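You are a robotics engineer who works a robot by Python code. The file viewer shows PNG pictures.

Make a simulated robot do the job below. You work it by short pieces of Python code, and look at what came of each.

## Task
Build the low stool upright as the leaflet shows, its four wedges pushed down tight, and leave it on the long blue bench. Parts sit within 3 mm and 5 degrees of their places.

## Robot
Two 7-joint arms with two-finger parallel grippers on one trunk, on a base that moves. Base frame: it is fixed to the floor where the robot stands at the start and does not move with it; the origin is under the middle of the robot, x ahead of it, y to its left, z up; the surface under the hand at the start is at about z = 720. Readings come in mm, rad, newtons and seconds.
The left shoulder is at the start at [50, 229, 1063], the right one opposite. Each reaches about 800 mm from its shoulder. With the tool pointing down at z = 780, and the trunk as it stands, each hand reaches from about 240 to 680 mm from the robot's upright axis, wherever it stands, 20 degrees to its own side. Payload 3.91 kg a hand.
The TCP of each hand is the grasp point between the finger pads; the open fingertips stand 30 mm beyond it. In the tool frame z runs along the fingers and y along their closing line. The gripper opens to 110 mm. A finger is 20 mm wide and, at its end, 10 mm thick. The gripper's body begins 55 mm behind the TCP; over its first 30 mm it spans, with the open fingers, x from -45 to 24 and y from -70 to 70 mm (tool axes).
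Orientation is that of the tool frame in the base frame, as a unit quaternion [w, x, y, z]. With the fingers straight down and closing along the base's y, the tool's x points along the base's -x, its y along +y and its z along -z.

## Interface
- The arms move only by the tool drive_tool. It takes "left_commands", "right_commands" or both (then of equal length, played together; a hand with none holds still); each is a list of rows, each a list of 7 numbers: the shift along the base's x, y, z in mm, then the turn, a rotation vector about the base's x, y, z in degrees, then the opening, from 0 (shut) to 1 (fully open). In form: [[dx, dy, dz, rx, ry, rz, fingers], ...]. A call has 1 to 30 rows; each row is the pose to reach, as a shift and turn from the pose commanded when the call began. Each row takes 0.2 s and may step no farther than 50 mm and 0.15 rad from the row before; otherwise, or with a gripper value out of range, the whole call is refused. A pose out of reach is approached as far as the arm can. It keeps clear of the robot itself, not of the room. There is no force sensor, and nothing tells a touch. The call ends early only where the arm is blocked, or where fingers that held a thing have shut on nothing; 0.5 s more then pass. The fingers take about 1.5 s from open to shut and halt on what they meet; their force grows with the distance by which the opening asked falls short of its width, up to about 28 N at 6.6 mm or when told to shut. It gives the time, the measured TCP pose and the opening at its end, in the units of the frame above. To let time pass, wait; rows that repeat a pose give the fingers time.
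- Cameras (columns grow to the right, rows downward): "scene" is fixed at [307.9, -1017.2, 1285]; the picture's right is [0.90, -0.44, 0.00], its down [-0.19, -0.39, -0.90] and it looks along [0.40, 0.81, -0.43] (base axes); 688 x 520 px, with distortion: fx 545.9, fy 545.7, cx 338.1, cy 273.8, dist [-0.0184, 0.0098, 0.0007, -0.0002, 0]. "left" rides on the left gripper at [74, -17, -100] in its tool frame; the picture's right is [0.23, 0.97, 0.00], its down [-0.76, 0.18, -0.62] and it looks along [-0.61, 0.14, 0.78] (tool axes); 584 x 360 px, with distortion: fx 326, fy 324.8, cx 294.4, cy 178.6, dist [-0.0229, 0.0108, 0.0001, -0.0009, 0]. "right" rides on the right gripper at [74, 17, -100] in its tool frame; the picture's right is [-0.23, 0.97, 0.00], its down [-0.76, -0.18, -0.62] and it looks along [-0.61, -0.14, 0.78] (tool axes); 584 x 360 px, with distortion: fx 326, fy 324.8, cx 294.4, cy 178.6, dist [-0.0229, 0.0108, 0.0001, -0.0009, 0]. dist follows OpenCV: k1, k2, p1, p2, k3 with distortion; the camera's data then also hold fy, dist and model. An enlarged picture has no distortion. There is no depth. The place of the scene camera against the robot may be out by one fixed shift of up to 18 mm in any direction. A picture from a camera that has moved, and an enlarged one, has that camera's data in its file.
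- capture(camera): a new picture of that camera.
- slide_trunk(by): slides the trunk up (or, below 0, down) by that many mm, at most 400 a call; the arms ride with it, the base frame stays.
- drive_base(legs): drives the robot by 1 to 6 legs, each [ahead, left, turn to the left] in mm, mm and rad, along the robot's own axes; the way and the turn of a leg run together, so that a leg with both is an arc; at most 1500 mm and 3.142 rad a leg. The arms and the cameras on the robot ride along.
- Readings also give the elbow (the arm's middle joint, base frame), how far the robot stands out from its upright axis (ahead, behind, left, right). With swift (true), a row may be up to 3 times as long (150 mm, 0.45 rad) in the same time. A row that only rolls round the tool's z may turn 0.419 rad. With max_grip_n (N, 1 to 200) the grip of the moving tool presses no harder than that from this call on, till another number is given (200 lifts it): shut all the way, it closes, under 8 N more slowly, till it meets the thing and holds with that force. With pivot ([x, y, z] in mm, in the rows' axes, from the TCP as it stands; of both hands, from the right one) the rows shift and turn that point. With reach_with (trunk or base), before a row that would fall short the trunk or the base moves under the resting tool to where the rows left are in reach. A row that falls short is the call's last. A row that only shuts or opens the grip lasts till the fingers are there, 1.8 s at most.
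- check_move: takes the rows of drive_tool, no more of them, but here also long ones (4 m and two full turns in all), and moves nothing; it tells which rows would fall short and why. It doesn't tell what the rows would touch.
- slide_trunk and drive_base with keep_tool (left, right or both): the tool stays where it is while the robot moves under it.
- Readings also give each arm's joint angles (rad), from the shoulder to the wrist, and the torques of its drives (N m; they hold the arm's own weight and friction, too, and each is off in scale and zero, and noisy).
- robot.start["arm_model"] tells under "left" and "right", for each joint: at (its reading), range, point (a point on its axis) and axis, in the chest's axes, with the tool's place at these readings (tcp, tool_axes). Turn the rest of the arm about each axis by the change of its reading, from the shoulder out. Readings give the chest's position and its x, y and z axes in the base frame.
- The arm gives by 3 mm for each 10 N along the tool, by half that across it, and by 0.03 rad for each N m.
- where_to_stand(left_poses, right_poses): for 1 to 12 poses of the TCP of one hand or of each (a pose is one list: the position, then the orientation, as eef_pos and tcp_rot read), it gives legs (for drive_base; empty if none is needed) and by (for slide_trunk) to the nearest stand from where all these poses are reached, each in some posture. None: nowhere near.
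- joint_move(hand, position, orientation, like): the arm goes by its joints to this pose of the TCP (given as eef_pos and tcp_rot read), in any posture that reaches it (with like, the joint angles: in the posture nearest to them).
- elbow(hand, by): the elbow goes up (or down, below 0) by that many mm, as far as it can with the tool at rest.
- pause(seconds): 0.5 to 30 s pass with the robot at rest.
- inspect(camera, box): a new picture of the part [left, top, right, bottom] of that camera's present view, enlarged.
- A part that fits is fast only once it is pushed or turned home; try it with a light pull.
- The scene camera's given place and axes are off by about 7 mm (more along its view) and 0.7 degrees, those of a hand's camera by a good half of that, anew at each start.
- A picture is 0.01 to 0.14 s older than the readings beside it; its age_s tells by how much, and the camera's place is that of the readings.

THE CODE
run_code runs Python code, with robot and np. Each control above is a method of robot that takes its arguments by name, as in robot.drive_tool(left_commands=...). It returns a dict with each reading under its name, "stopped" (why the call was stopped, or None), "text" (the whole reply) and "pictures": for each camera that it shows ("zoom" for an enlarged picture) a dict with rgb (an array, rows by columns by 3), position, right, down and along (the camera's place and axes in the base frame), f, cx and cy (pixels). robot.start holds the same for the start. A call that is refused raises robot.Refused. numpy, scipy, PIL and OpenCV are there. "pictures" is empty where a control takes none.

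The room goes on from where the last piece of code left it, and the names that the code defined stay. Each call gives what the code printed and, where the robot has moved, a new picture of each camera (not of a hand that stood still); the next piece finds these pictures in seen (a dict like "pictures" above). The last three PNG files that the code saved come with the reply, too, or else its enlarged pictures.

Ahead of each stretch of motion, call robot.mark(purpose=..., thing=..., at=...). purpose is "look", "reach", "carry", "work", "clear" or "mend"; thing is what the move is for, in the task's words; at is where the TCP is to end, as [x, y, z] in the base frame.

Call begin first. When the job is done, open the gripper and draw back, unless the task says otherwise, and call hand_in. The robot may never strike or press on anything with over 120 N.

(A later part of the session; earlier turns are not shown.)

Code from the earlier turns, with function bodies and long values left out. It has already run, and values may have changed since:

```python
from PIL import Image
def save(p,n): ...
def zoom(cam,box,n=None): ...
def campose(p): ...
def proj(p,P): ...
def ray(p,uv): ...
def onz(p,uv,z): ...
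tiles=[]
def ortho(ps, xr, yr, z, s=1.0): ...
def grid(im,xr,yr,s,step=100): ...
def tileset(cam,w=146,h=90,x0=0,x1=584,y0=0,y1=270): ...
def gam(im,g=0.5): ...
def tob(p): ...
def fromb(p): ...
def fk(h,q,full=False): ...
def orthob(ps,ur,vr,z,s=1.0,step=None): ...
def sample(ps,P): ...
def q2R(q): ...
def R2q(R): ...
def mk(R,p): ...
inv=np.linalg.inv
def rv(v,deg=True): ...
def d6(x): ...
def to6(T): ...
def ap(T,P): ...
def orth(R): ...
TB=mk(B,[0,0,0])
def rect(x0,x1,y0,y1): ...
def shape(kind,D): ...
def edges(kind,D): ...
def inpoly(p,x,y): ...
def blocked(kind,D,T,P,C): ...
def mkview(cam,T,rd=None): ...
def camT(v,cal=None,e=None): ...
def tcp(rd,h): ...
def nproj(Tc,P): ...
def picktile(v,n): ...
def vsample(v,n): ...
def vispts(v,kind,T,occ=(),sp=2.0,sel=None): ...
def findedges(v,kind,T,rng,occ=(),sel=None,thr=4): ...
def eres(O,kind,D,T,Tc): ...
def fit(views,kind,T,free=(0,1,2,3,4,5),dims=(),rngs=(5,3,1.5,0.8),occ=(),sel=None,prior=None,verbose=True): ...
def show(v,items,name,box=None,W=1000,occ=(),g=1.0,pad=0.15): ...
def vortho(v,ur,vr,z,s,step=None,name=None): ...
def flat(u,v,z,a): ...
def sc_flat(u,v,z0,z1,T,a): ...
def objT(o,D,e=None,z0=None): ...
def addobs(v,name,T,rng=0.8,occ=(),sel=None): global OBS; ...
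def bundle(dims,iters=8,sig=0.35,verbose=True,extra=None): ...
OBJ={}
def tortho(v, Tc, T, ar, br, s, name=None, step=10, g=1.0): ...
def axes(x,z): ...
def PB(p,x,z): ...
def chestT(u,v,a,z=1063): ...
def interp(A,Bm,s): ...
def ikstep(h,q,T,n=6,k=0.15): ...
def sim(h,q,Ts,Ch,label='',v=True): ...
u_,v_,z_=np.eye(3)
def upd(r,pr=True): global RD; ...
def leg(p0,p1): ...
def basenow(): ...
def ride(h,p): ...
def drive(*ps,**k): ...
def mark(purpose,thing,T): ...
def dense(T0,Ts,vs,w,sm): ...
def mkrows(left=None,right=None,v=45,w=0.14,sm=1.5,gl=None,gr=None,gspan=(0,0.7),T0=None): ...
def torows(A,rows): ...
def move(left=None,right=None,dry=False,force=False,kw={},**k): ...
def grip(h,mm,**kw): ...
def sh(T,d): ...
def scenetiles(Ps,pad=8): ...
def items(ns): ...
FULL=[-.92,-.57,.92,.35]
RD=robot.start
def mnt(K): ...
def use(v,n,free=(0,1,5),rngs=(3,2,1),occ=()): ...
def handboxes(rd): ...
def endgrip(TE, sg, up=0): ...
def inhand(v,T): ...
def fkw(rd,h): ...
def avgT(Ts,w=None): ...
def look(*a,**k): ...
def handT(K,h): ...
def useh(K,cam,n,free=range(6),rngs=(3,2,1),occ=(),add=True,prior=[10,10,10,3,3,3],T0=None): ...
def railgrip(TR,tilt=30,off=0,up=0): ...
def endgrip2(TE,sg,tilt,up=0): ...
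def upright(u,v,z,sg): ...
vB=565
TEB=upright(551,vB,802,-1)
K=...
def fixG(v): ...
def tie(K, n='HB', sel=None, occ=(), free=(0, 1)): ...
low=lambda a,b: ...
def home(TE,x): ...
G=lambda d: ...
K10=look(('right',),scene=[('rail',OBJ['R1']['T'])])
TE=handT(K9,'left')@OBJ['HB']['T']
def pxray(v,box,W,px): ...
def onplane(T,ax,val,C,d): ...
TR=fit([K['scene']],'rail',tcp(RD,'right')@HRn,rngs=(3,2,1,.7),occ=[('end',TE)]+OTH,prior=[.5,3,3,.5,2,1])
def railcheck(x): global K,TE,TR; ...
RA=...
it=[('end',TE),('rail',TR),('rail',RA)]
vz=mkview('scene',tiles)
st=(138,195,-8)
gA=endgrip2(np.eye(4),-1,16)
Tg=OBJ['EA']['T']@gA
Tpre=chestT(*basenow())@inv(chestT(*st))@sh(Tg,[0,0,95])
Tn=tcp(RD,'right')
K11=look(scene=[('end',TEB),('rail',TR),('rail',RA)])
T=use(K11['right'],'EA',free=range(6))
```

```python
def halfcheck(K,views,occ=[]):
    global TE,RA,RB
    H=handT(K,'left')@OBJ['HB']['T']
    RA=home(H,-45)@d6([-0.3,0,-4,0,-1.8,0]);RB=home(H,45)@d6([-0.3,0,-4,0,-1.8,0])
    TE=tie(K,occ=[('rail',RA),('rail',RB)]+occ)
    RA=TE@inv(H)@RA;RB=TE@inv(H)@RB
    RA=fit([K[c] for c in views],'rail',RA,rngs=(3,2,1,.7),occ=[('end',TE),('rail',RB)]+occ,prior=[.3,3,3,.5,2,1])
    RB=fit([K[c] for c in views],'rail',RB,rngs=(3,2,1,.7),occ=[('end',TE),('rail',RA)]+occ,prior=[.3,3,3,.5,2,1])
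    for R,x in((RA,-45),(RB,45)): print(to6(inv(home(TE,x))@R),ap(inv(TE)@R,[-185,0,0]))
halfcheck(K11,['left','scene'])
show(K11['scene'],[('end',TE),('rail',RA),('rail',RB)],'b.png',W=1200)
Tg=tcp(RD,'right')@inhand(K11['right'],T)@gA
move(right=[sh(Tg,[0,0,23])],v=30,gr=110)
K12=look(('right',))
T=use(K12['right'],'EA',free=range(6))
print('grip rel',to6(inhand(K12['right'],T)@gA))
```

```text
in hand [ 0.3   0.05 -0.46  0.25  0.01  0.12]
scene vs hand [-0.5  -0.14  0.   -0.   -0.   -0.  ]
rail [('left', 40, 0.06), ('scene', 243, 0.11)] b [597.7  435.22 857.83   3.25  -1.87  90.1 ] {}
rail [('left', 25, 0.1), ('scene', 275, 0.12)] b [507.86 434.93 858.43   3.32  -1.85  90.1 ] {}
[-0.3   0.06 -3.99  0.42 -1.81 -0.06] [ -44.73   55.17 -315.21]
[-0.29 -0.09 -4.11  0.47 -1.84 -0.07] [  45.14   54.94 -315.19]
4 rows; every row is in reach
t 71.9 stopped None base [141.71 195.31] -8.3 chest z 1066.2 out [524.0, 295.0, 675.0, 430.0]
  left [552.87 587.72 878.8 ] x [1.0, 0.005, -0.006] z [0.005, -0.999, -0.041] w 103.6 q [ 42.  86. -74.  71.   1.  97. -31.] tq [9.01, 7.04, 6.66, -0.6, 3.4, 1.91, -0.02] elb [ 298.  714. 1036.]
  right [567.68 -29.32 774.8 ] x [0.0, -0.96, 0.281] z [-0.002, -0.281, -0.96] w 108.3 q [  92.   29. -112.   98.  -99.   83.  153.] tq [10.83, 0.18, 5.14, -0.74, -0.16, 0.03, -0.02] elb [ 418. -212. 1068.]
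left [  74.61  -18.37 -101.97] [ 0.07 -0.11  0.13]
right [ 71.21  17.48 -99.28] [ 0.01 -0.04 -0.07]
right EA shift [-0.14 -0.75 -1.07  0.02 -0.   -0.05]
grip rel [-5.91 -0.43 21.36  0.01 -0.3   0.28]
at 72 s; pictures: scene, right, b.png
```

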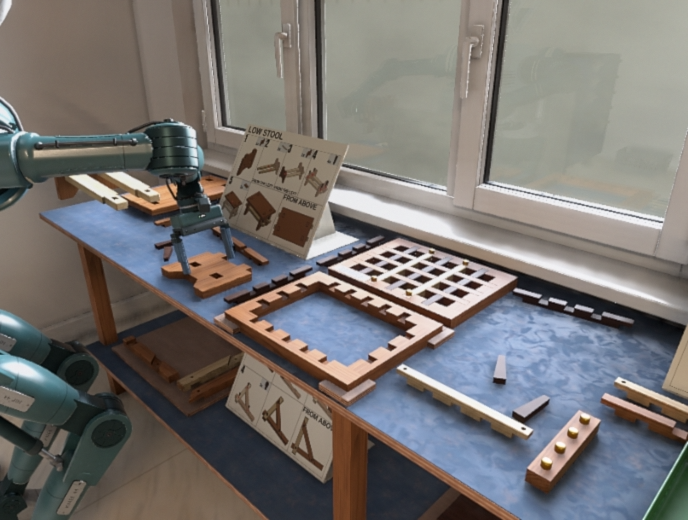

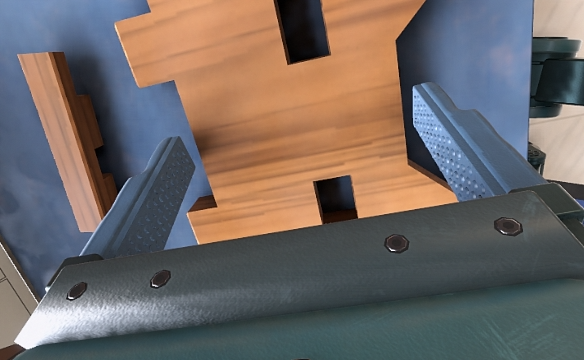

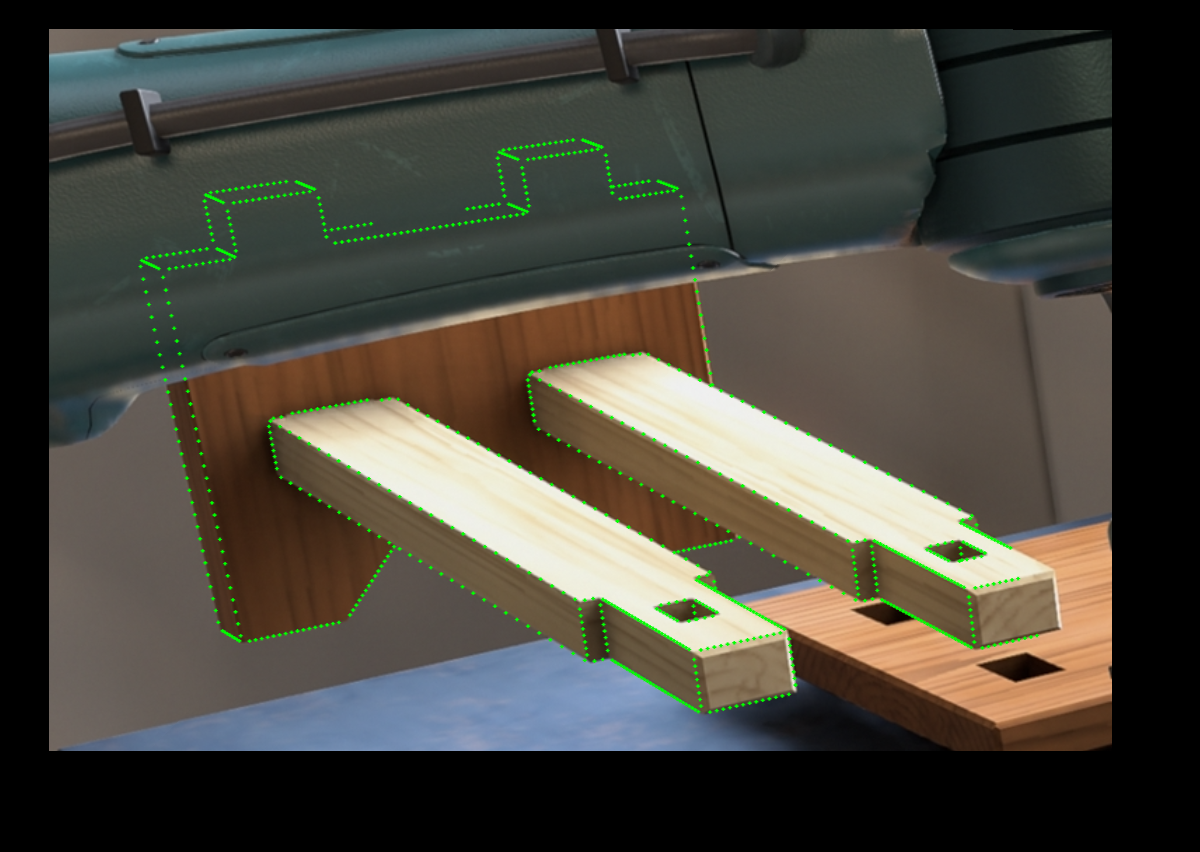

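```python
Tg=tcp(RD,'right')@inhand(K12['right'],T)@gA
move(right=[Tg],v=12,sm=1)
grip('right',0)
OBJ['HA']=dict(kind='end',T=inv(gA),free=tuple(range(6)),hand='right')
vB=570;uC=548
RM=avgT([RA,RB]);LR=inv(handT(K11,'left'))@RM
RMd=flat(uC,vB-130,867,90)
TL=RMd@d6([0,0,0,.45,0,0])@inv(LR)
Tn=tcp(RD,'right');Tp=upright(uC,vB-334,802,1)@gA
mark('carry','second end of the stool',upright(uC,vB-260,802,1)@gA)
m1=interp(Tn,Tp,0.15);m1[2,3]=870
move(left=[TL],right=[sh(Tn,[0,0,30]),m1,sh(Tp,[0,-60,3]),Tp],v={'left':20,'right':[12,30,35,22]})
```

```text
3 rows; every row is in reach
t 73.0 stopped None base [141.71 195.31] -8.3 chest z 1066.2 out [524.0, 295.0, 675.0, 429.0]
  left [552.87 587.72 878.8 ] x [1.0, 0.005, -0.006] z [0.005, -0.999, -0.041] w 103.6 q [ 42.  86. -74.  71.   1.  97. -31.] tq [9.05, 7.41, 6.6, -0.75, 3.39, 1.92, -0.03] elb [ 298.  714. 1036.]
  right [567.55 -26.94 752.8 ] x [-0.008, -0.963, 0.268] z [-0.005, -0.268, -0.963] w 108.3 q [  89.   28. -113.   97. -101.   81.  154.] tq [10.19, 0.07, 4.95, -0.52, -0.16, 0.01, 0.01] elb [ 416. -211. 1052.]
t 74.0 stopped None base [141.71 195.31] -8.3 chest z 1066.2 out [522.0, 295.0, 675.0, 429.0]
  left [552.87 587.72 878.8 ] x [1.0, 0.005, -0.006] z [0.005, -0.999, -0.041] w 103.6 q [ 42.  86. -74.  71.   1.  97. -31.] tq [9.03, 7.48, 6.6, -0.85, 3.42, 1.93, -0.03] elb [ 298.  714. 1036.]
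  right [567.42 -27.01 752.5 ] x [-0.008, -0.963, 0.268] z [-0.005, -0.268, -0.963] w 103.7 q [  89.   28. -113.   97. -101.   81.  154.] tq [10.4, -0.59, 4.98, -1.06, -0.18, 0.21, -0.02] elb [ 416. -211. 1052.]
23 rows; every row is in reach
t 79.1 stopped None base [141.71 195.31] -8.3 chest z 1066.4 out [479.0, 295.0, 682.0, 455.0]
  left [548.18 593.15 878.9 ] x [1.0, 0.007, -0.0] z [0.007, -0.999, 0.034] w 103.6 q [ 41.  85. -75.  69.   5. 100. -33.] tq [8.51, 7.69, 6.47, -0.87, 3.29, 2.02, -0.03] elb [ 302.  713. 1034.]
  right [542.13 211.   882.  ] x [0.961, -0.277, 0.003] z [0.277, 0.961, -0.001] w 103.7 q [  65.   36.  -96.  109. -140.  -13.  113.] tq [9.23, -0.11, 6.83, 3.11, 0.12, -1.13, -0.12] elb [ 369. -238.  951.]
at 79 s; pictures: scene, right, left
```

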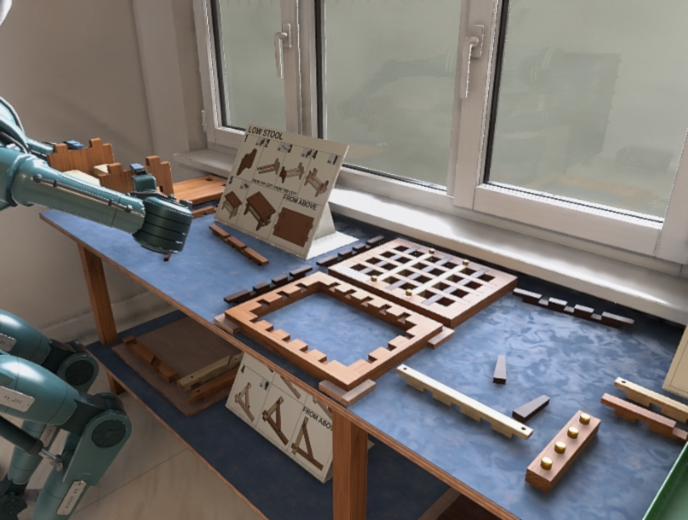

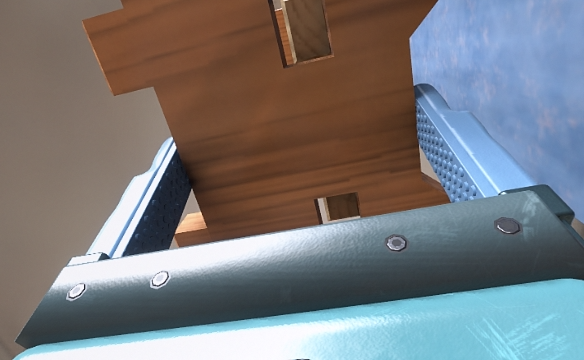

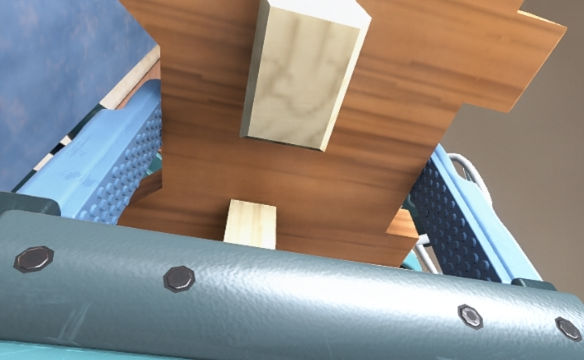

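```python
LA=inv(handT(K11,'left'))@RA;LB=inv(handT(K11,'left'))@RB
def mountlook():
    global K,TA,RA,RB,TE
    K=look(scene=[('end',tcp(RD,'left')@OBJ['HB']['T']),('end',tcp(RD,'right')@OBJ['HA']['T'])])
    RA=handT(K,'left')@LA;RB=handT(K,'left')@LB;TE=handT(K,'left')@OBJ['HB']['T']
    TA=useh(K,'right','HA',rngs=(3,2,1,.5),add=False,occ=[('rail',RA),('rail',RB)]);OBJ['HA']['T']=inv(handT(K,'right'))@TA
    for R in(RA,RB): print('kin tip in end A',ap(inv(TA)@R,[-185,0,0]))
    print('A',to6(inv(upright(uC,vB-260,802,1))@TA))
    it=[('end',TA),('rail',RA),('rail',RB),('end',TE)]
    show(K['right'],it,'a.png',box=BX1,W=900,g=.6);show(K['right'],it,'b.png',box=BX2,W=900,g=.6);show(K['scene'],it,'c.png',W=1100,g=.8)
BX1=[-.12,-.57,.18,-.3];BX2=[0,0,.26,.18]
mountlook()
```

```text
left [  74.67  -18.25 -100.25] [ 0.05 -0.15  0.04]
right [  72.9    19.05 -101.02] [-0.17  0.03 -0.03]
right HA shift [ 0.45  0.02 -0.23  0.04 -0.28  0.15]
kin tip in end A [ 44.19  62.89 -20.76]
kin tip in end A [-45.68  63.24 -20.06]
A [ 1.35  1.55 75.45 -0.08 -0.3   0.29]
at 79 s; pictures: a.png, b.png, c.png
```

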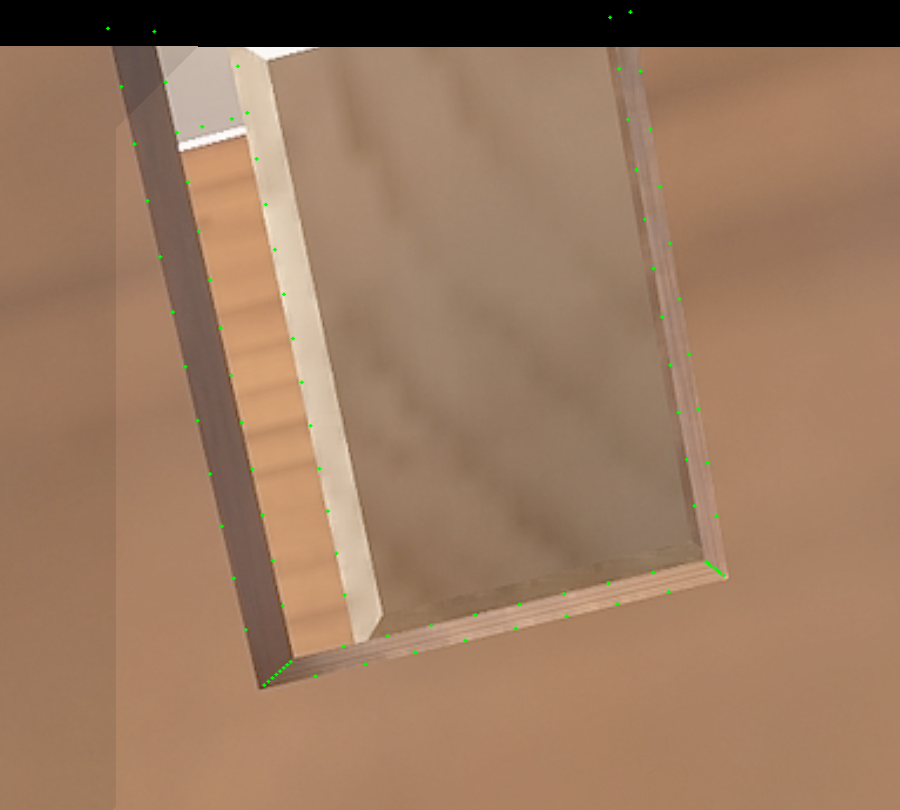

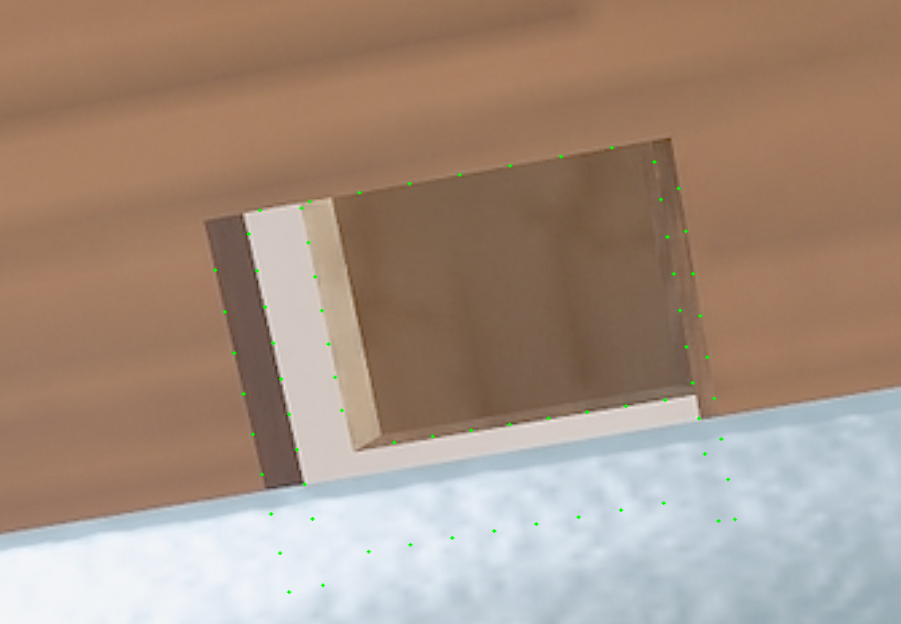

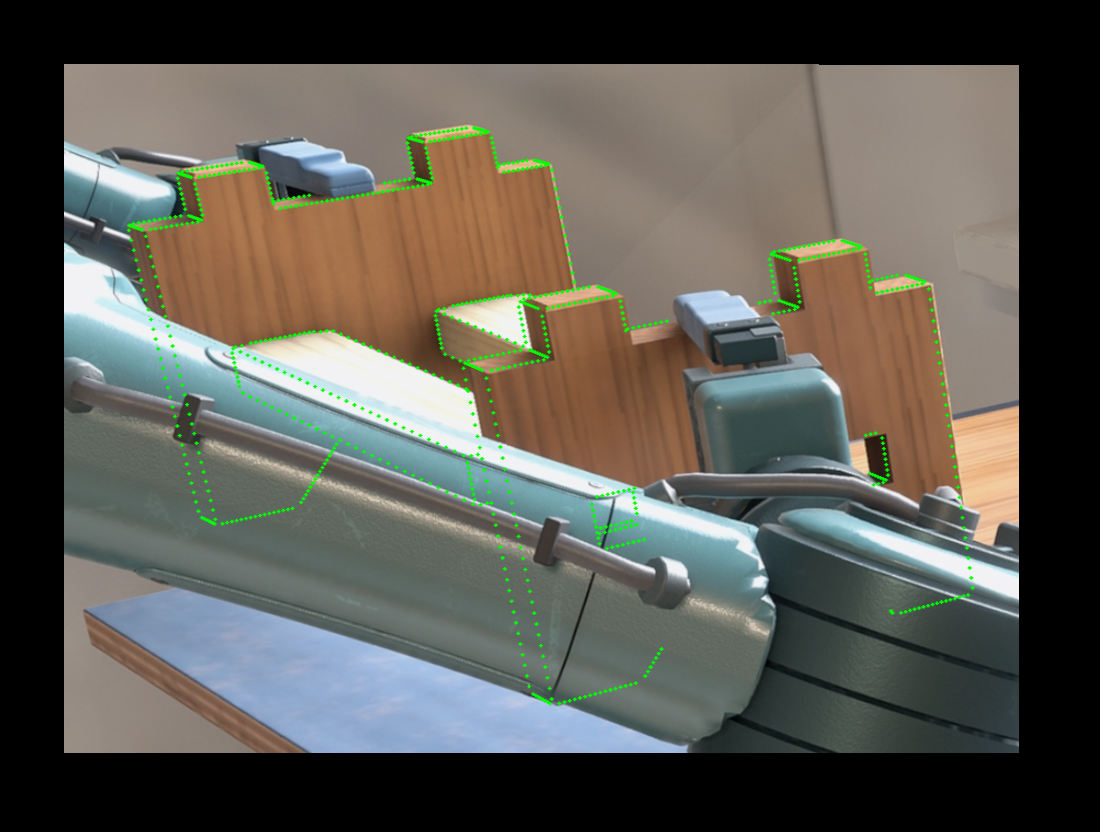

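```python
a=onplane(TA,2,-20.7,*pxray(K['right'],BX1,900,[[267,61],[383,613]]));b=onplane(TA,2,-20.1,*pxray(K['right'],BX2,900,[[381,434]]));print(a,b)
ca=np.array([a[:,0].mean(),a[:,1].mean()-8.5,-20.7]);cb=np.array([ca[0]-89.9,b[0,1]-8.5,-20.1]);print(ca,cb,b[0,0]+13.5)
pa,pb=ap(TA,ca),ap(TA,cb);zax=-(RA[:3,0]+RB[:3,0])
Rg=axes(pa-pb,zax)
TAh=mk(Rg,(pa+pb)/2)@mk(np.eye(3),[0,-65,-55])
HAn=inv(tcp(RD,'right'))@TA
GA=lambda d:TAh@mk(np.eye(3),[0,0,-d])@inv(HAn)
print(to6(inv(TA)@TAh))
if abs(ca[0]-44.2)<1.5 and abs(ca[1]-63)<1:
    mark('work','second end of the stool',GA(0))
    move(right=[GA(-68.5),GA(-57)],v=[3,4],sm=1)
    mountlook()
```

```text
[[ 56.58  71.11 -20.7 ]
 [ 30.44  71.17 -20.7 ]] [[-59.27  71.46 -20.1 ]]
[ 43.51  62.64 -20.7 ] [-46.39  62.96 -20.1 ] -45.76753374820491
[ -2.04  -2.09 -75.53   0.11   0.38  -0.21]
7 rows; every row is in reach
t 80.7 stopped None base [141.71 195.31] -8.3 chest z 1066.4 out [475.0, 295.0, 682.0, 441.0]
  left [548.18 593.15 878.8 ] x [1.0, 0.007, -0.0] z [0.007, -0.999, 0.034] w 103.6 q [ 41.  85. -75.  69.   5. 100. -33.] tq [9.17, 7.96, 6.55, -0.64, 3.36, 1.94, -0.04] elb [ 302.  713. 1034.]
  right [541.55 228.96 878.9 ] x [0.961, -0.276, -0.007] z [0.276, 0.961, 0.0] w 103.7 q [  62.   33.  -93.  109. -139.  -10.  111.] tq [9.29, -0.43, 6.91, 3.35, 0.1, -1.11, -0.13] elb [ 371. -225.  940.]
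left [  74.86  -18.25 -100.19] [ 0.02 -0.13  0.05]
right [  71.64   18.48 -101.18] [ 0.04  0.1  -0.  ]
right HA shift [ 0.04 -0.01  0.13 -0.06  0.03  0.02]
kin tip in end A [45.37 65.81 -2.64]
kin tip in end A [-44.5   65.43  -2.03]
A [-0.34 -1.01 57.22  0.07 -0.26 -0.18]
at 81 s; pictures: scene, right, a.png, b.png, c.png
```

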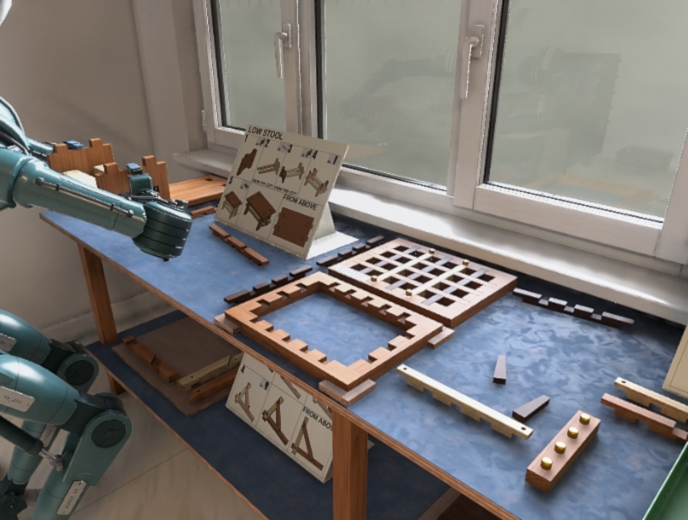

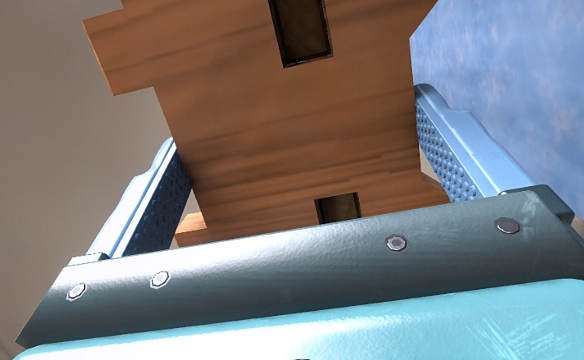

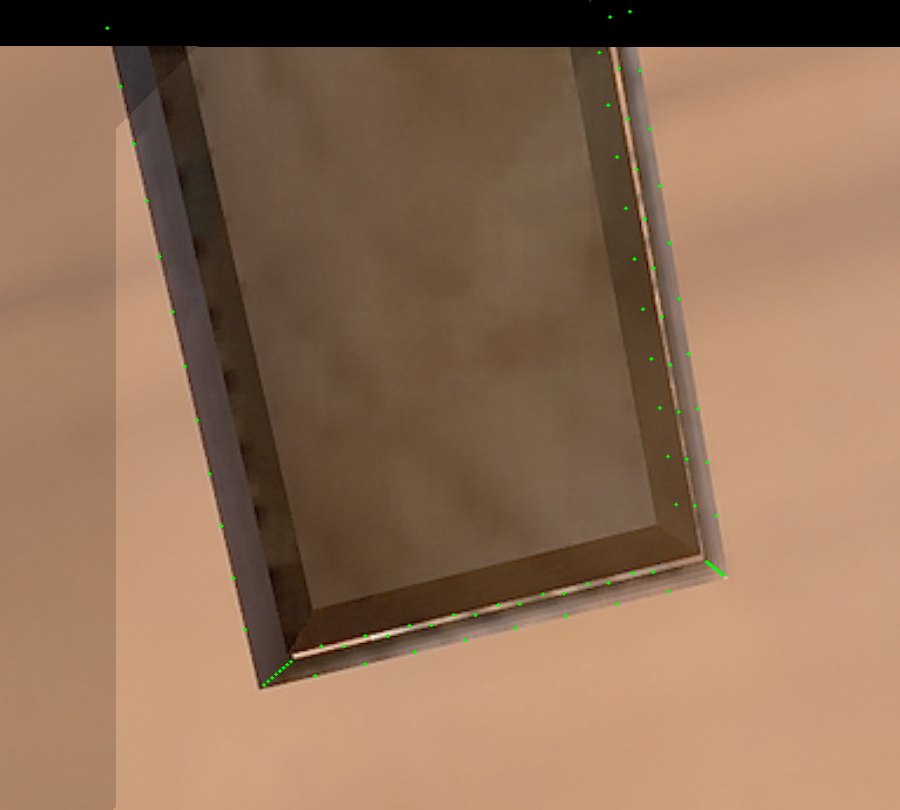

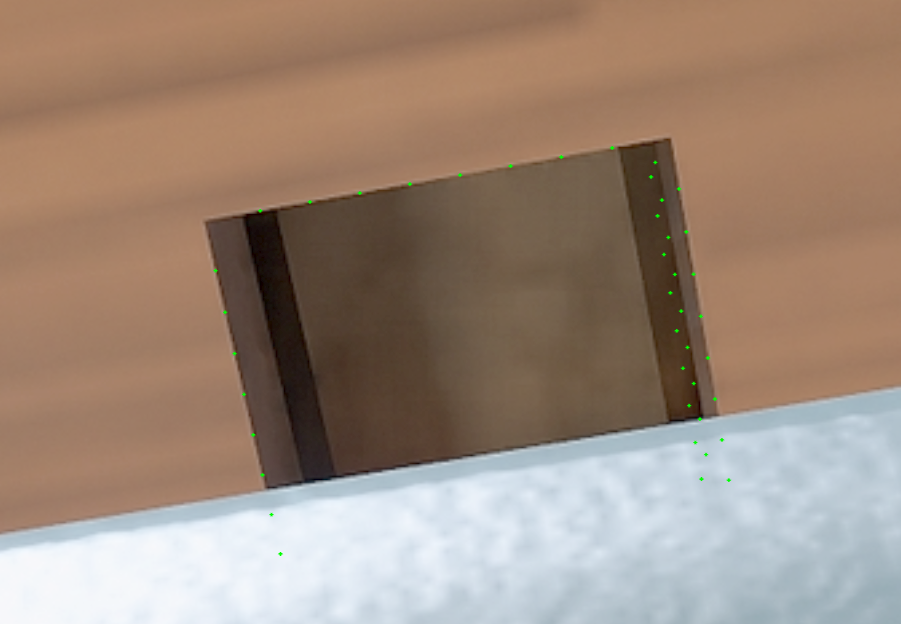

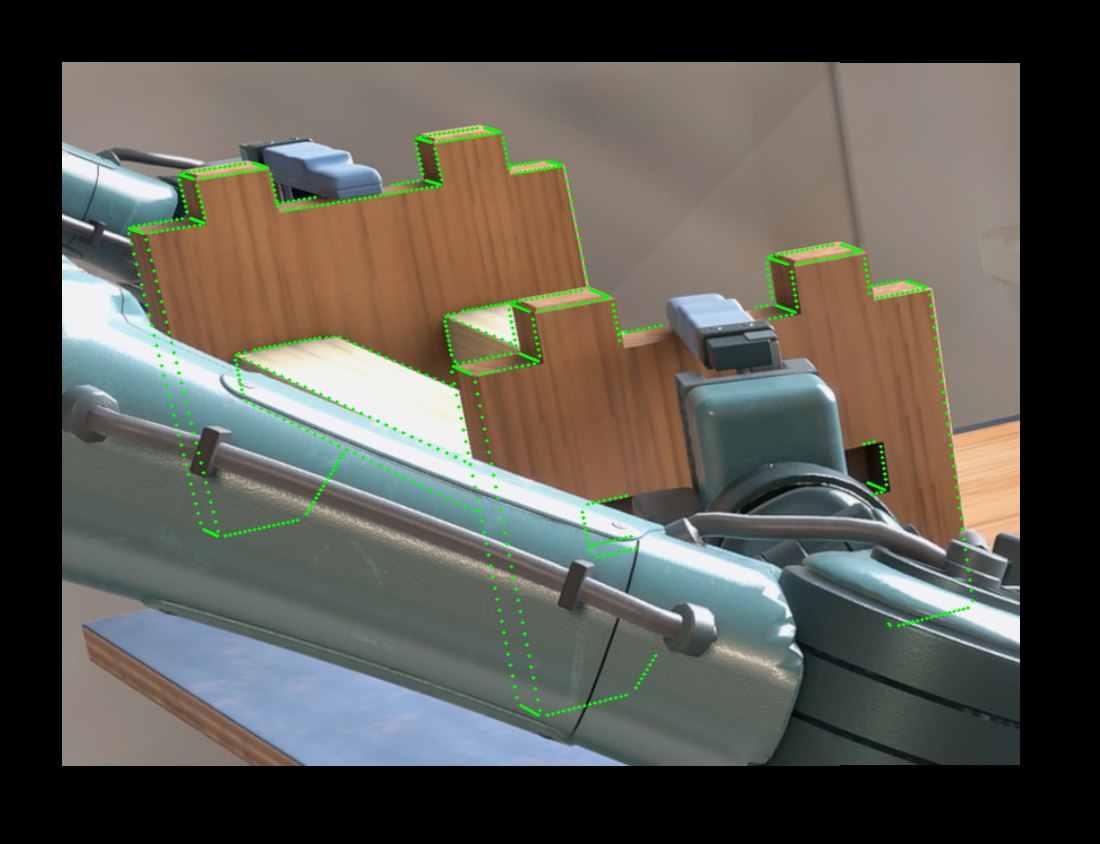

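```python
def about(T,p,r): 
    R=rv(fromb(r));p=np.asarray(p,float);return mk(R,p-R@p)@T
TEd=upright(uC,vB,802,-1);print('B now',to6(inv(TEd)@TE))
Tl=tcp(RD,'left')
TL=about(Tl,ap(TE,[0,65,0]),[2.6,0,0]);print((inv(TB)@TL)[:3,2])
HAn=inv(tcp(RD,'right'))@TA
move(left=[TL],right=[GA(-8),GA(3.5)],v={'left':5,'right':[9,4]},sm=1)
LA=inv(tcp(RD,'left'))@RA;LB=inv(tcp(RD,'left'))@RB
BX1=[-.5,-.57,.5,.3]
mountlook()
TE=useh(K,'left','HB',add=False,occ=[('rail',RA),('rail',RB)]);print('B',to6(inv(TEd)@TE),'A in B',to6(inv(TE@d6([0,0,-260,0,180,0]))@TA))
show(K['left'],[('end',TE),('rail',RA),('rail',RB)],'b.png',box=BX1,W=800);
```

```text
B now [ 0.03 -0.42 -1.19  1.56  0.13 -0.03]
[ 0.01 -1.   -0.01]
10 rows; every row is in reach
t 83.1 stopped None base [141.71 195.31] -8.3 chest z 1066.4 out [468.0, 295.0, 682.0, 385.0]
  left [549.58 594.15 880.2 ] x [1.0, 0.009, 0.007] z [0.009, -1.0, 0.007] w 103.6 q [ 41.  85. -74.  69.   4.  99. -33.] tq [7.87, 6.76, 5.99, 0.02, 2.52, 1.5, -0.09] elb [ 296.  712. 1037.]
  right [542.11 289.27 880.7 ] x [0.963, -0.269, 0.0] z [0.269, 0.963, 0.0] w 103.7 q [  58.   23.  -89.  104. -138.   -4.  106.] tq [10.06, -2.25, 6.99, 4.63, 0.03, -1.49, -0.02] elb [ 388. -176.  908.]
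left [ 72.55 -19.04 -99.12] [-0.1  -0.18 -0.08]
right [  71.91   19.7  -101.45] [-0.02  0.06  0.02]
right HA shift [-0.    0.01  0.   -0.01 -0.01 -0.01]
kin tip in end A [43.42 63.72 57.93]
kin tip in end A [-46.45  63.87  57.79]
A [ 0.68  0.04 -2.63 -0.05  0.15  0.16]
left HB shift [ 0.18  0.08 -0.29  0.16 -0.03  0.07]
B [-0.76  0.01  1.23  0.1   0.19 -0.33] A in B [-0.94 -0.42 -1.4   0.05 -0.04 -0.17]
at 83 s; pictures: scene, right, a.png, c.png, b.png
```

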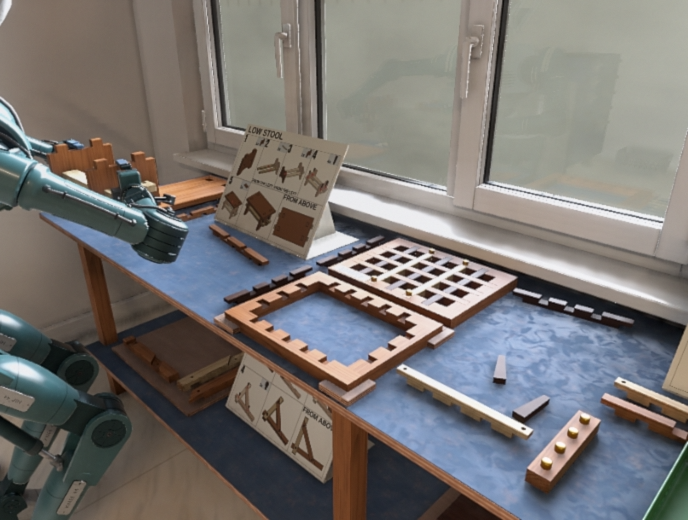

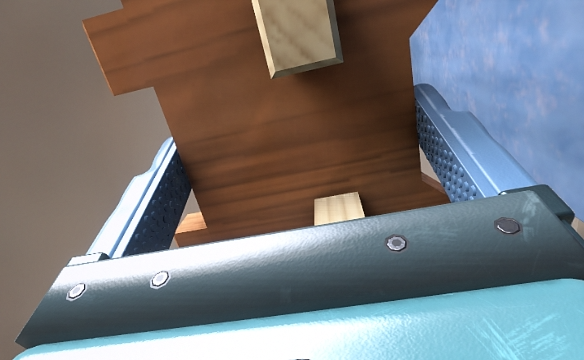

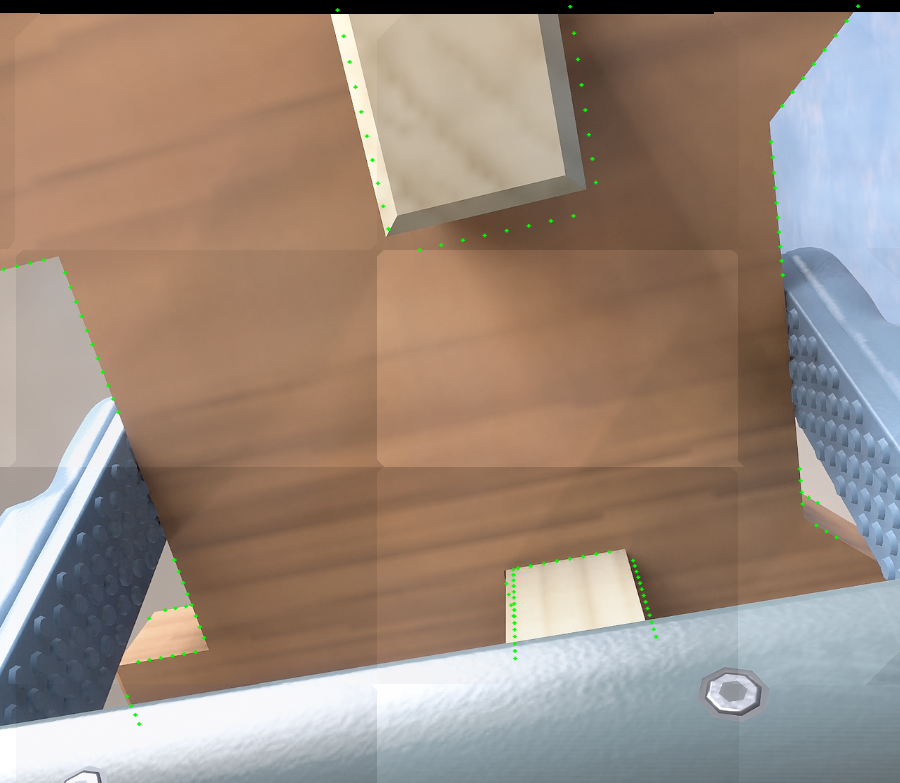

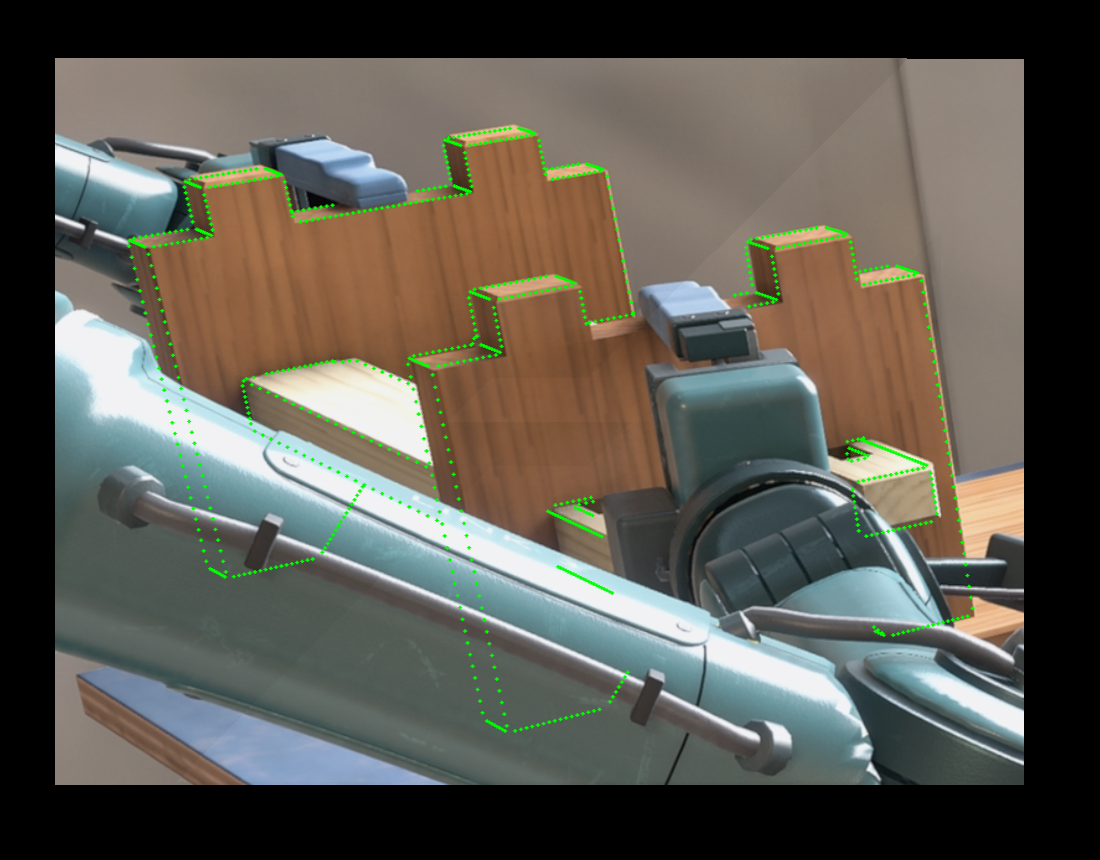

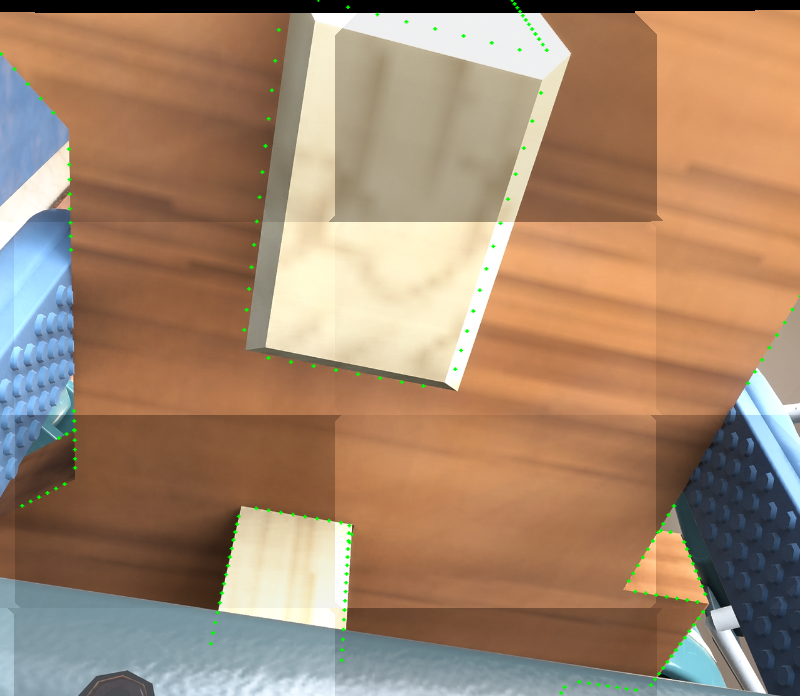

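```python
Tl=tcp(RD,'left');Tr_=tcp(RD,'right')
mark('carry','stool frame',sh(Tl,[0,0,-82]))
rows=[[0,0,-z,0,0,0,0] for z in(8,24,42,58,70,77,80.5,82.3)]
print(robot.check_move(left_commands=rows,right_commands=rows)['text'])
upd(robot.drive_tool(left_commands=rows,right_commands=rows))
K=look((),scene=[('end',tcp(RD,'left')@OBJ['HB']['T']),('end',tcp(RD,'right')@OBJ['HA']['T'])]+items('W1 W2'))
TE=handT(K,'left')@OBJ['HB']['T'];TA=handT(K,'right')@OBJ['HA']['T']
print(to6(inv(upright(uC,vB,720,-1))@TE),to6(inv(upright(uC,vB-260,720,1))@TA))
show(K['scene'],[('end',TA),('end',TE)]+items('W1 W2'),'a.png',g=.8);
```

```text
every row is in reach
t 85.2 stopped None base [141.71 195.31] -8.3 chest z 1066.5 out [467.0, 295.0, 683.0, 376.0]
  left [547.53 594.64 798.4 ] x [1.0, 0.007, 0.002] z [0.007, -1.0, 0.003] w 103.6 q [ 36.  74. -76.  55.   2. 103. -41.] tq [9.27, 6.53, 4.8, -0.82, 1.86, 1.6, -0.13] elb [326. 697. 984.]
  right [541.  288.8 798.2] x [0.964, -0.267, -0.004] z [0.267, 0.964, 0.002] w 103.7 q [  54.   20.  -96.   93. -139.  -16.  102.] tq [8.99, -2.99, 6.49, 4.23, 0.01, -1.09, -0.21] elb [ 382. -162.  885.]
left [ 74.28 -19.35 -99.86] [0.05 0.09 0.13]
right [  71.73   17.14 -101.57] [0.05 0.1  0.06]
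[ 0.72  0.16  2.4  -0.13  0.17 -0.09] [-0.85  0.65 -2.61  0.07  0.23 -0.03]
at 85 s; pictures: scene, right, left, a.png
```

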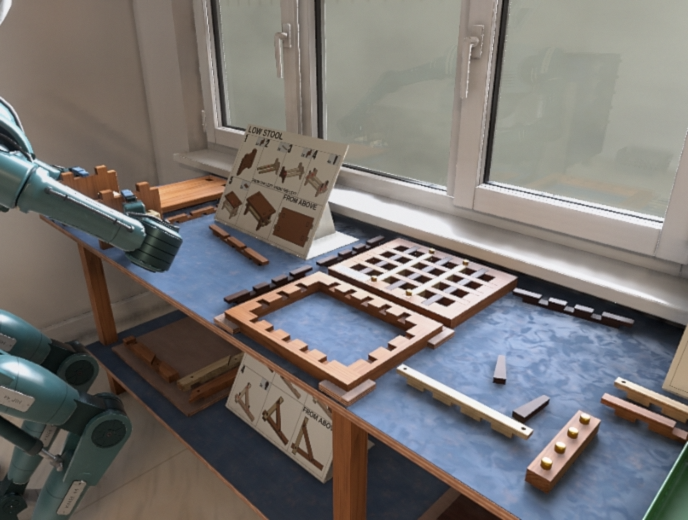

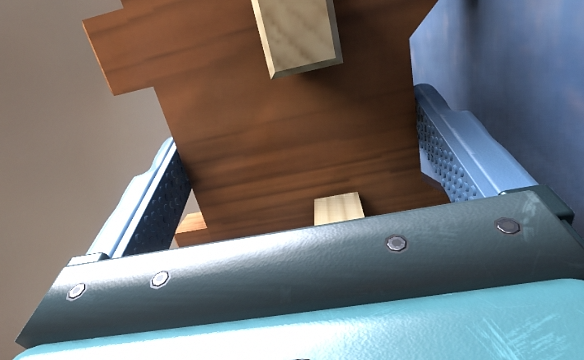

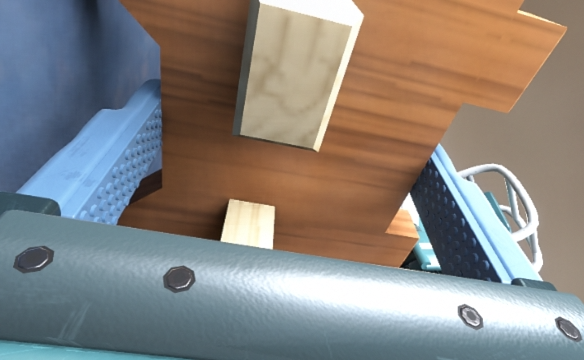

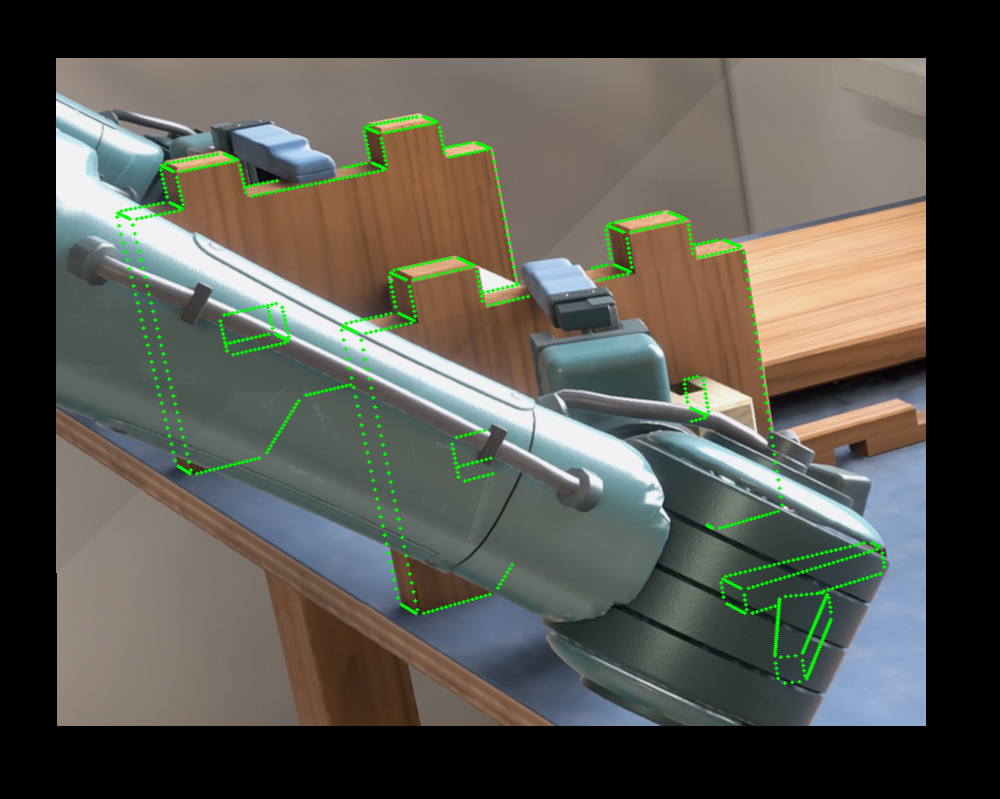

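```python
def pgrip(cam,up=0):
    # in wedge frame; cam=+1: camera on the tip side
    d=np.array([np.cos(np.radians(4)),-np.sin(np.radians(4)),0])
    return mk(axes(cam*d,[0,0,-1]),[49,6.9,-6+1.8+30+up])
QG=mk(axes([0,1,0],[1,0,0]),[-12,12.5,0])
def hand_wedge(p,h):
    n=-np.array([np.cos(np.radians(h)),np.sin(np.radians(h)),0]);return TB@mk(axes([0,0,-1],n),p)
def slotT(TE,x,top=101): return TE@mk(np.c_[[0,-1,0],[0,0,1],[-1,0,0]],[x,top,10])
Ch=chestT(*basenow(),1066)
for h in(55,70):
  HO=hand_wedge([560,205,905],h)
  for cam in(1,-1):
    q=sim('right',RD['right_joint angles'],[sh(tcp(RD,'right'),[-15,-55,0]),sh(tcp(RD,'right'),[-15,-70,60]),OBJ['W1']['T']@pgrip(cam,110),OBJ['W1']['T']@pgrip(cam),OBJ['W1']['T']@pgrip(cam,80),HO@pgrip(cam),OBJ['W2']['T']@pgrip(-1,50),OBJ['W2']['T']@pgrip(-1),HO@pgrip(-1)],Ch,'h%d cam%d'%(h,cam))
q=sim('left',RD['left_joint angles'],[sh(tcp(RD,'left'),[0,30,0]),sh(tcp(RD,'left'),[0,30,100]),PB([548,600,960],u_,[0,-1,-1.5]),sh(HO@QG,[0,0,60]),HO@QG,slotT(TA,45)@QG,slotT(TA,-45)@QG,HO@QG,sh(slotT(TE,45)@QG,[0,0,140]),slotT(TE,45)@QG,slotT(TE,-45)@QG],Ch,'Q')
print(inv(TB)@slotT(TA,45)@QG,np.linalg.det(slotT(TA,45)))
```

```text
h55 cam1 right [  62.   29. -107.  100. -125.  -23.   93.] margin 27 j 5 err 0.0 travel 65 elbow [ 381. -204.  927.]
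h55 cam1 right [  69.   34. -106.  109. -118.  -19.   91.] margin 35 j 4 err 0.0 travel 37 elbow [ 382. -229.  965.]
h55 cam1 right [ 144.  -23. -147.   82. -156.  -47.  172.] margin 0 j 3 err 170.4 travel 392 elbow [ 353.   66. 1285.]
h55 cam1 right [ 130.  -23. -147.   80. -156.  -35.  172.] margin 0 j 2 err 203.9 travel 32 elbow [ 400.   59. 1235.]
h55 cam1 right [ 141.  -23. -147.   82. -156.  -43.  172.] margin 0 j 2 err 178.3 travel 24 elbow [ 365.   64. 1274.]
h55 cam1 right [  75.   36. -116.  116.  -69.  -35.  140.] margin 0 j 3 err 8.1 travel 329 elbow [ 382. -239.  988.]
h55 cam1 right [  41.    1.  -46.   98.   35. -115.  172.] margin 0 j 6 err 39.7 travel 429 elbow [373. -60. 843.]
h55 cam1 right [  37.    2.  -48.   94.   32. -115.  172.] margin 0 j 6 err 3.8 travel 15 elbow [354. -66. 826.]
h55 cam1 right [ -2.   1. -21. 116.  67. -48. 126.] margin 0 j 7 err 0.0 travel 253 elbow [165. -36. 755.]
h55 cam-1 right [  62.   29. -107.  100. -125.  -23.   93.] margin 27 j 5 err 0.0 travel 65 elbow [ 381. -204.  927.]
h55 cam-1 right [  69.   34. -106.  109. -118.  -19.   91.] margin 35 j 4 err 0.0 travel 37 elbow [ 382. -229.  965.]
h55 cam-1 right [  43.  -23.  -26.   80. -164.  115.  172.] margin 0 j 5 err 105.4 travel 766 elbow [379.  60. 871.]
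h55 cam-1 right [  31.  -23.  -27.   77. -164.  110.  172.] margin 0 j 5 err 101.0 travel 24 elbow [336.  66. 834.]
h55 cam-1 right [  39.  -23.  -26.   80. -164.  115.  172.] margin 0 j 5 err 74.3 travel 19 elbow [366.  62. 858.]
h55 cam-1 right [  35.  -23.    8.  144. -164.  115.  172.] margin 0 j 2 err 433.8 travel 206 elbow [356.  53. 844.]
h55 cam-1 right [  23.  -23.  -17.   98.  -26. -115.  128.] margin 0 j 2 err 480.4 travel 944 elbow [302.  68. 812.]
h55 cam-1 right [  21.  -20.  -24.   95.  -10. -115.  141.] margin 0 j 6 err 28.5 travel 46 elbow [294.  55. 803.]
h55 cam-1 right [ -3.  -3. -18. 116.  66. -51. 124.] margin 2 j 6 err 0.0 travel 246 elbow [161. -18. 756.]
h70 cam1 right [  62.   29. -107.  100. -125.  -23.   93.] margin 27 j 5 err 0.0 travel 65 elbow [ 381. -204.  927.]
h70 cam1 right [  69.   34. -106.  109. -118.  -19.   91.] margin 35 j 4 err 0.0 travel 37 elbow [ 382. -229.  965.]
h70 cam1 right [ 144.  -23. -147.   82. -156.  -47.  172.] margin 0 j 3 err 170.4 travel 392 elbow [ 353.   66. 1285.]
h70 cam1 right [ 130.  -23. -147.   80. -156.  -35.  172.] margin 0 j 2 err 203.9 travel 32 elbow [ 400.   59. 1235.]
h70 cam1 right [ 141.  -23. -147.   82. -156.  -43.  172.] margin 0 j 2 err 178.3 travel 24 elbow [ 365.   64. 1274.]
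h70 cam1 right [  95.   24. -140.  107.  -91.  -47.  172.] margin 0 j 3 err 38.7 travel 199 elbow [ 428. -193. 1078.]
h70 cam1 right [ 137.  -23. -147.   99. -164.  -32.  139.] margin 0 j 7 err 137.3 travel 293 elbow [ 378.   62. 1261.]
h70 cam1 right [ 130.  -23. -147.   97. -164.  -28.  139.] margin 0 j 2 err 156.8 travel 14 elbow [ 401.   59. 1234.]
h70 cam1 right [  59.   40.  -92.  107. -148.  -15.   31.] margin 1 j 3 err 0.0 travel 396 elbow [ 345. -250.  936.]
h70 cam-1 right [  62.   29. -107.  100. -125.  -23.   93.] margin 27 j 5 err 0.0 travel 65 elbow [ 381. -204.  927.]
h70 cam-1 right [  69.   34. -106.  109. -118.  -19.   91.] margin 35 j 4 err 0.0 travel 37 elbow [ 382. -229.  965.]
h70 cam-1 right [  43.  -23.  -26.   80. -164.  115.  172.] margin 0 j 5 err 105.4 travel 766 elbow [379.  60. 871.]
h70 cam-1 right [  31.  -23.  -27.   77. -164.  110.  172.] margin 0 j 5 err 101.0 travel 24 elbow [336.  66. 834.]
h70 cam-1 right [  39.  -23.  -26.   80. -164.  115.  172.] margin 0 j 5 err 74.3 travel 19 elbow [366.  62. 858.]
h70 cam-1 right [  40.  -23.   11.  134. -164.  115.  172.] margin 0 j 2 err 432.9 travel 169 elbow [373.  49. 859.]
h70 cam-1 right [  22.  -23.  -16.   99.  -28. -115.  126.] margin 0 j 2 err 477.4 travel 973 elbow [300.  68. 811.]
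h70 cam-1 right [  20.  -21.  -23.   95.  -12. -115.  139.] margin 0 j 6 err 27.3 travel 47 elbow [291.  61. 804.]
h70 cam-1 right [  5.  -4. -13. 107.  78. -68. 118.] margin 1 j 6 err 0.0 travel 234 elbow [209. -22. 760.]
Q left [ 35.  71. -75.  45.   1. 111. -40.] margin 4 j 6 err 0.0 travel 25 elbow [337. 689. 973.]
Q left [ 39.  86. -70.  63.   3. 105. -30.] margin 5 j 6 err 0.0 travel 59 elbow [ 300.  715. 1038.]
Q left [ 46. 100. -44.  96. -49.  88.   7.] margin 12 j 6 err 0.0 travel 191 elbow [ 248.  722. 1106.]
Q left [ 95.  26. -77. 101. -83. 104.  65.] margin 9 j 6 err 0.0 travel 332 elbow [ 525.  489. 1095.]
Q left [102.  27. -97. 103. -80.  86.  64.] margin 14 j 6 err 0.0 travel 54 elbow [ 518.  496. 1124.]
Q left [  95.   41. -104.  108.  -90.   79.  -15.] margin 29 j 6 err 0.0 travel 129 elbow [ 494.  568. 1081.]
Q left [  94.   45. -103.  127.  -94.   80.    1.] margin 17 j 4 err 0.0 travel 45 elbow [ 484.  585. 1077.]
Q left [104.  27. -99. 103. -79.  85.  63.] margin 18 j 4 err 0.0 travel 139 elbow [ 517.  496. 1130.]
Q left [119.  97. -97. 119. -82. 111. 122.] margin 4 j 6 err 0.0 travel 222 elbow [ 253.  724. 1054.]
Q left [  93.  100. -101.  122.  -95.   83.  120.] margin 6 j 6 err 0.0 travel 82 elbow [ 234.  725. 1061.]
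Q left [ 87.  85. -94. 103. -92.  83. 117.] margin 24 j 4 err 0.0 travel 53 elbow [ 317.  711. 1062.]
[[  0.    -1.    -0.   592.3 ]
 [ -1.    -0.     0.   290.15]
 [ -0.     0.    -1.   833.6 ]
 [  0.     0.     0.     1.  ]] 0.9999999999999999
at 85 s; pictures: none, as the robot has not moved
```

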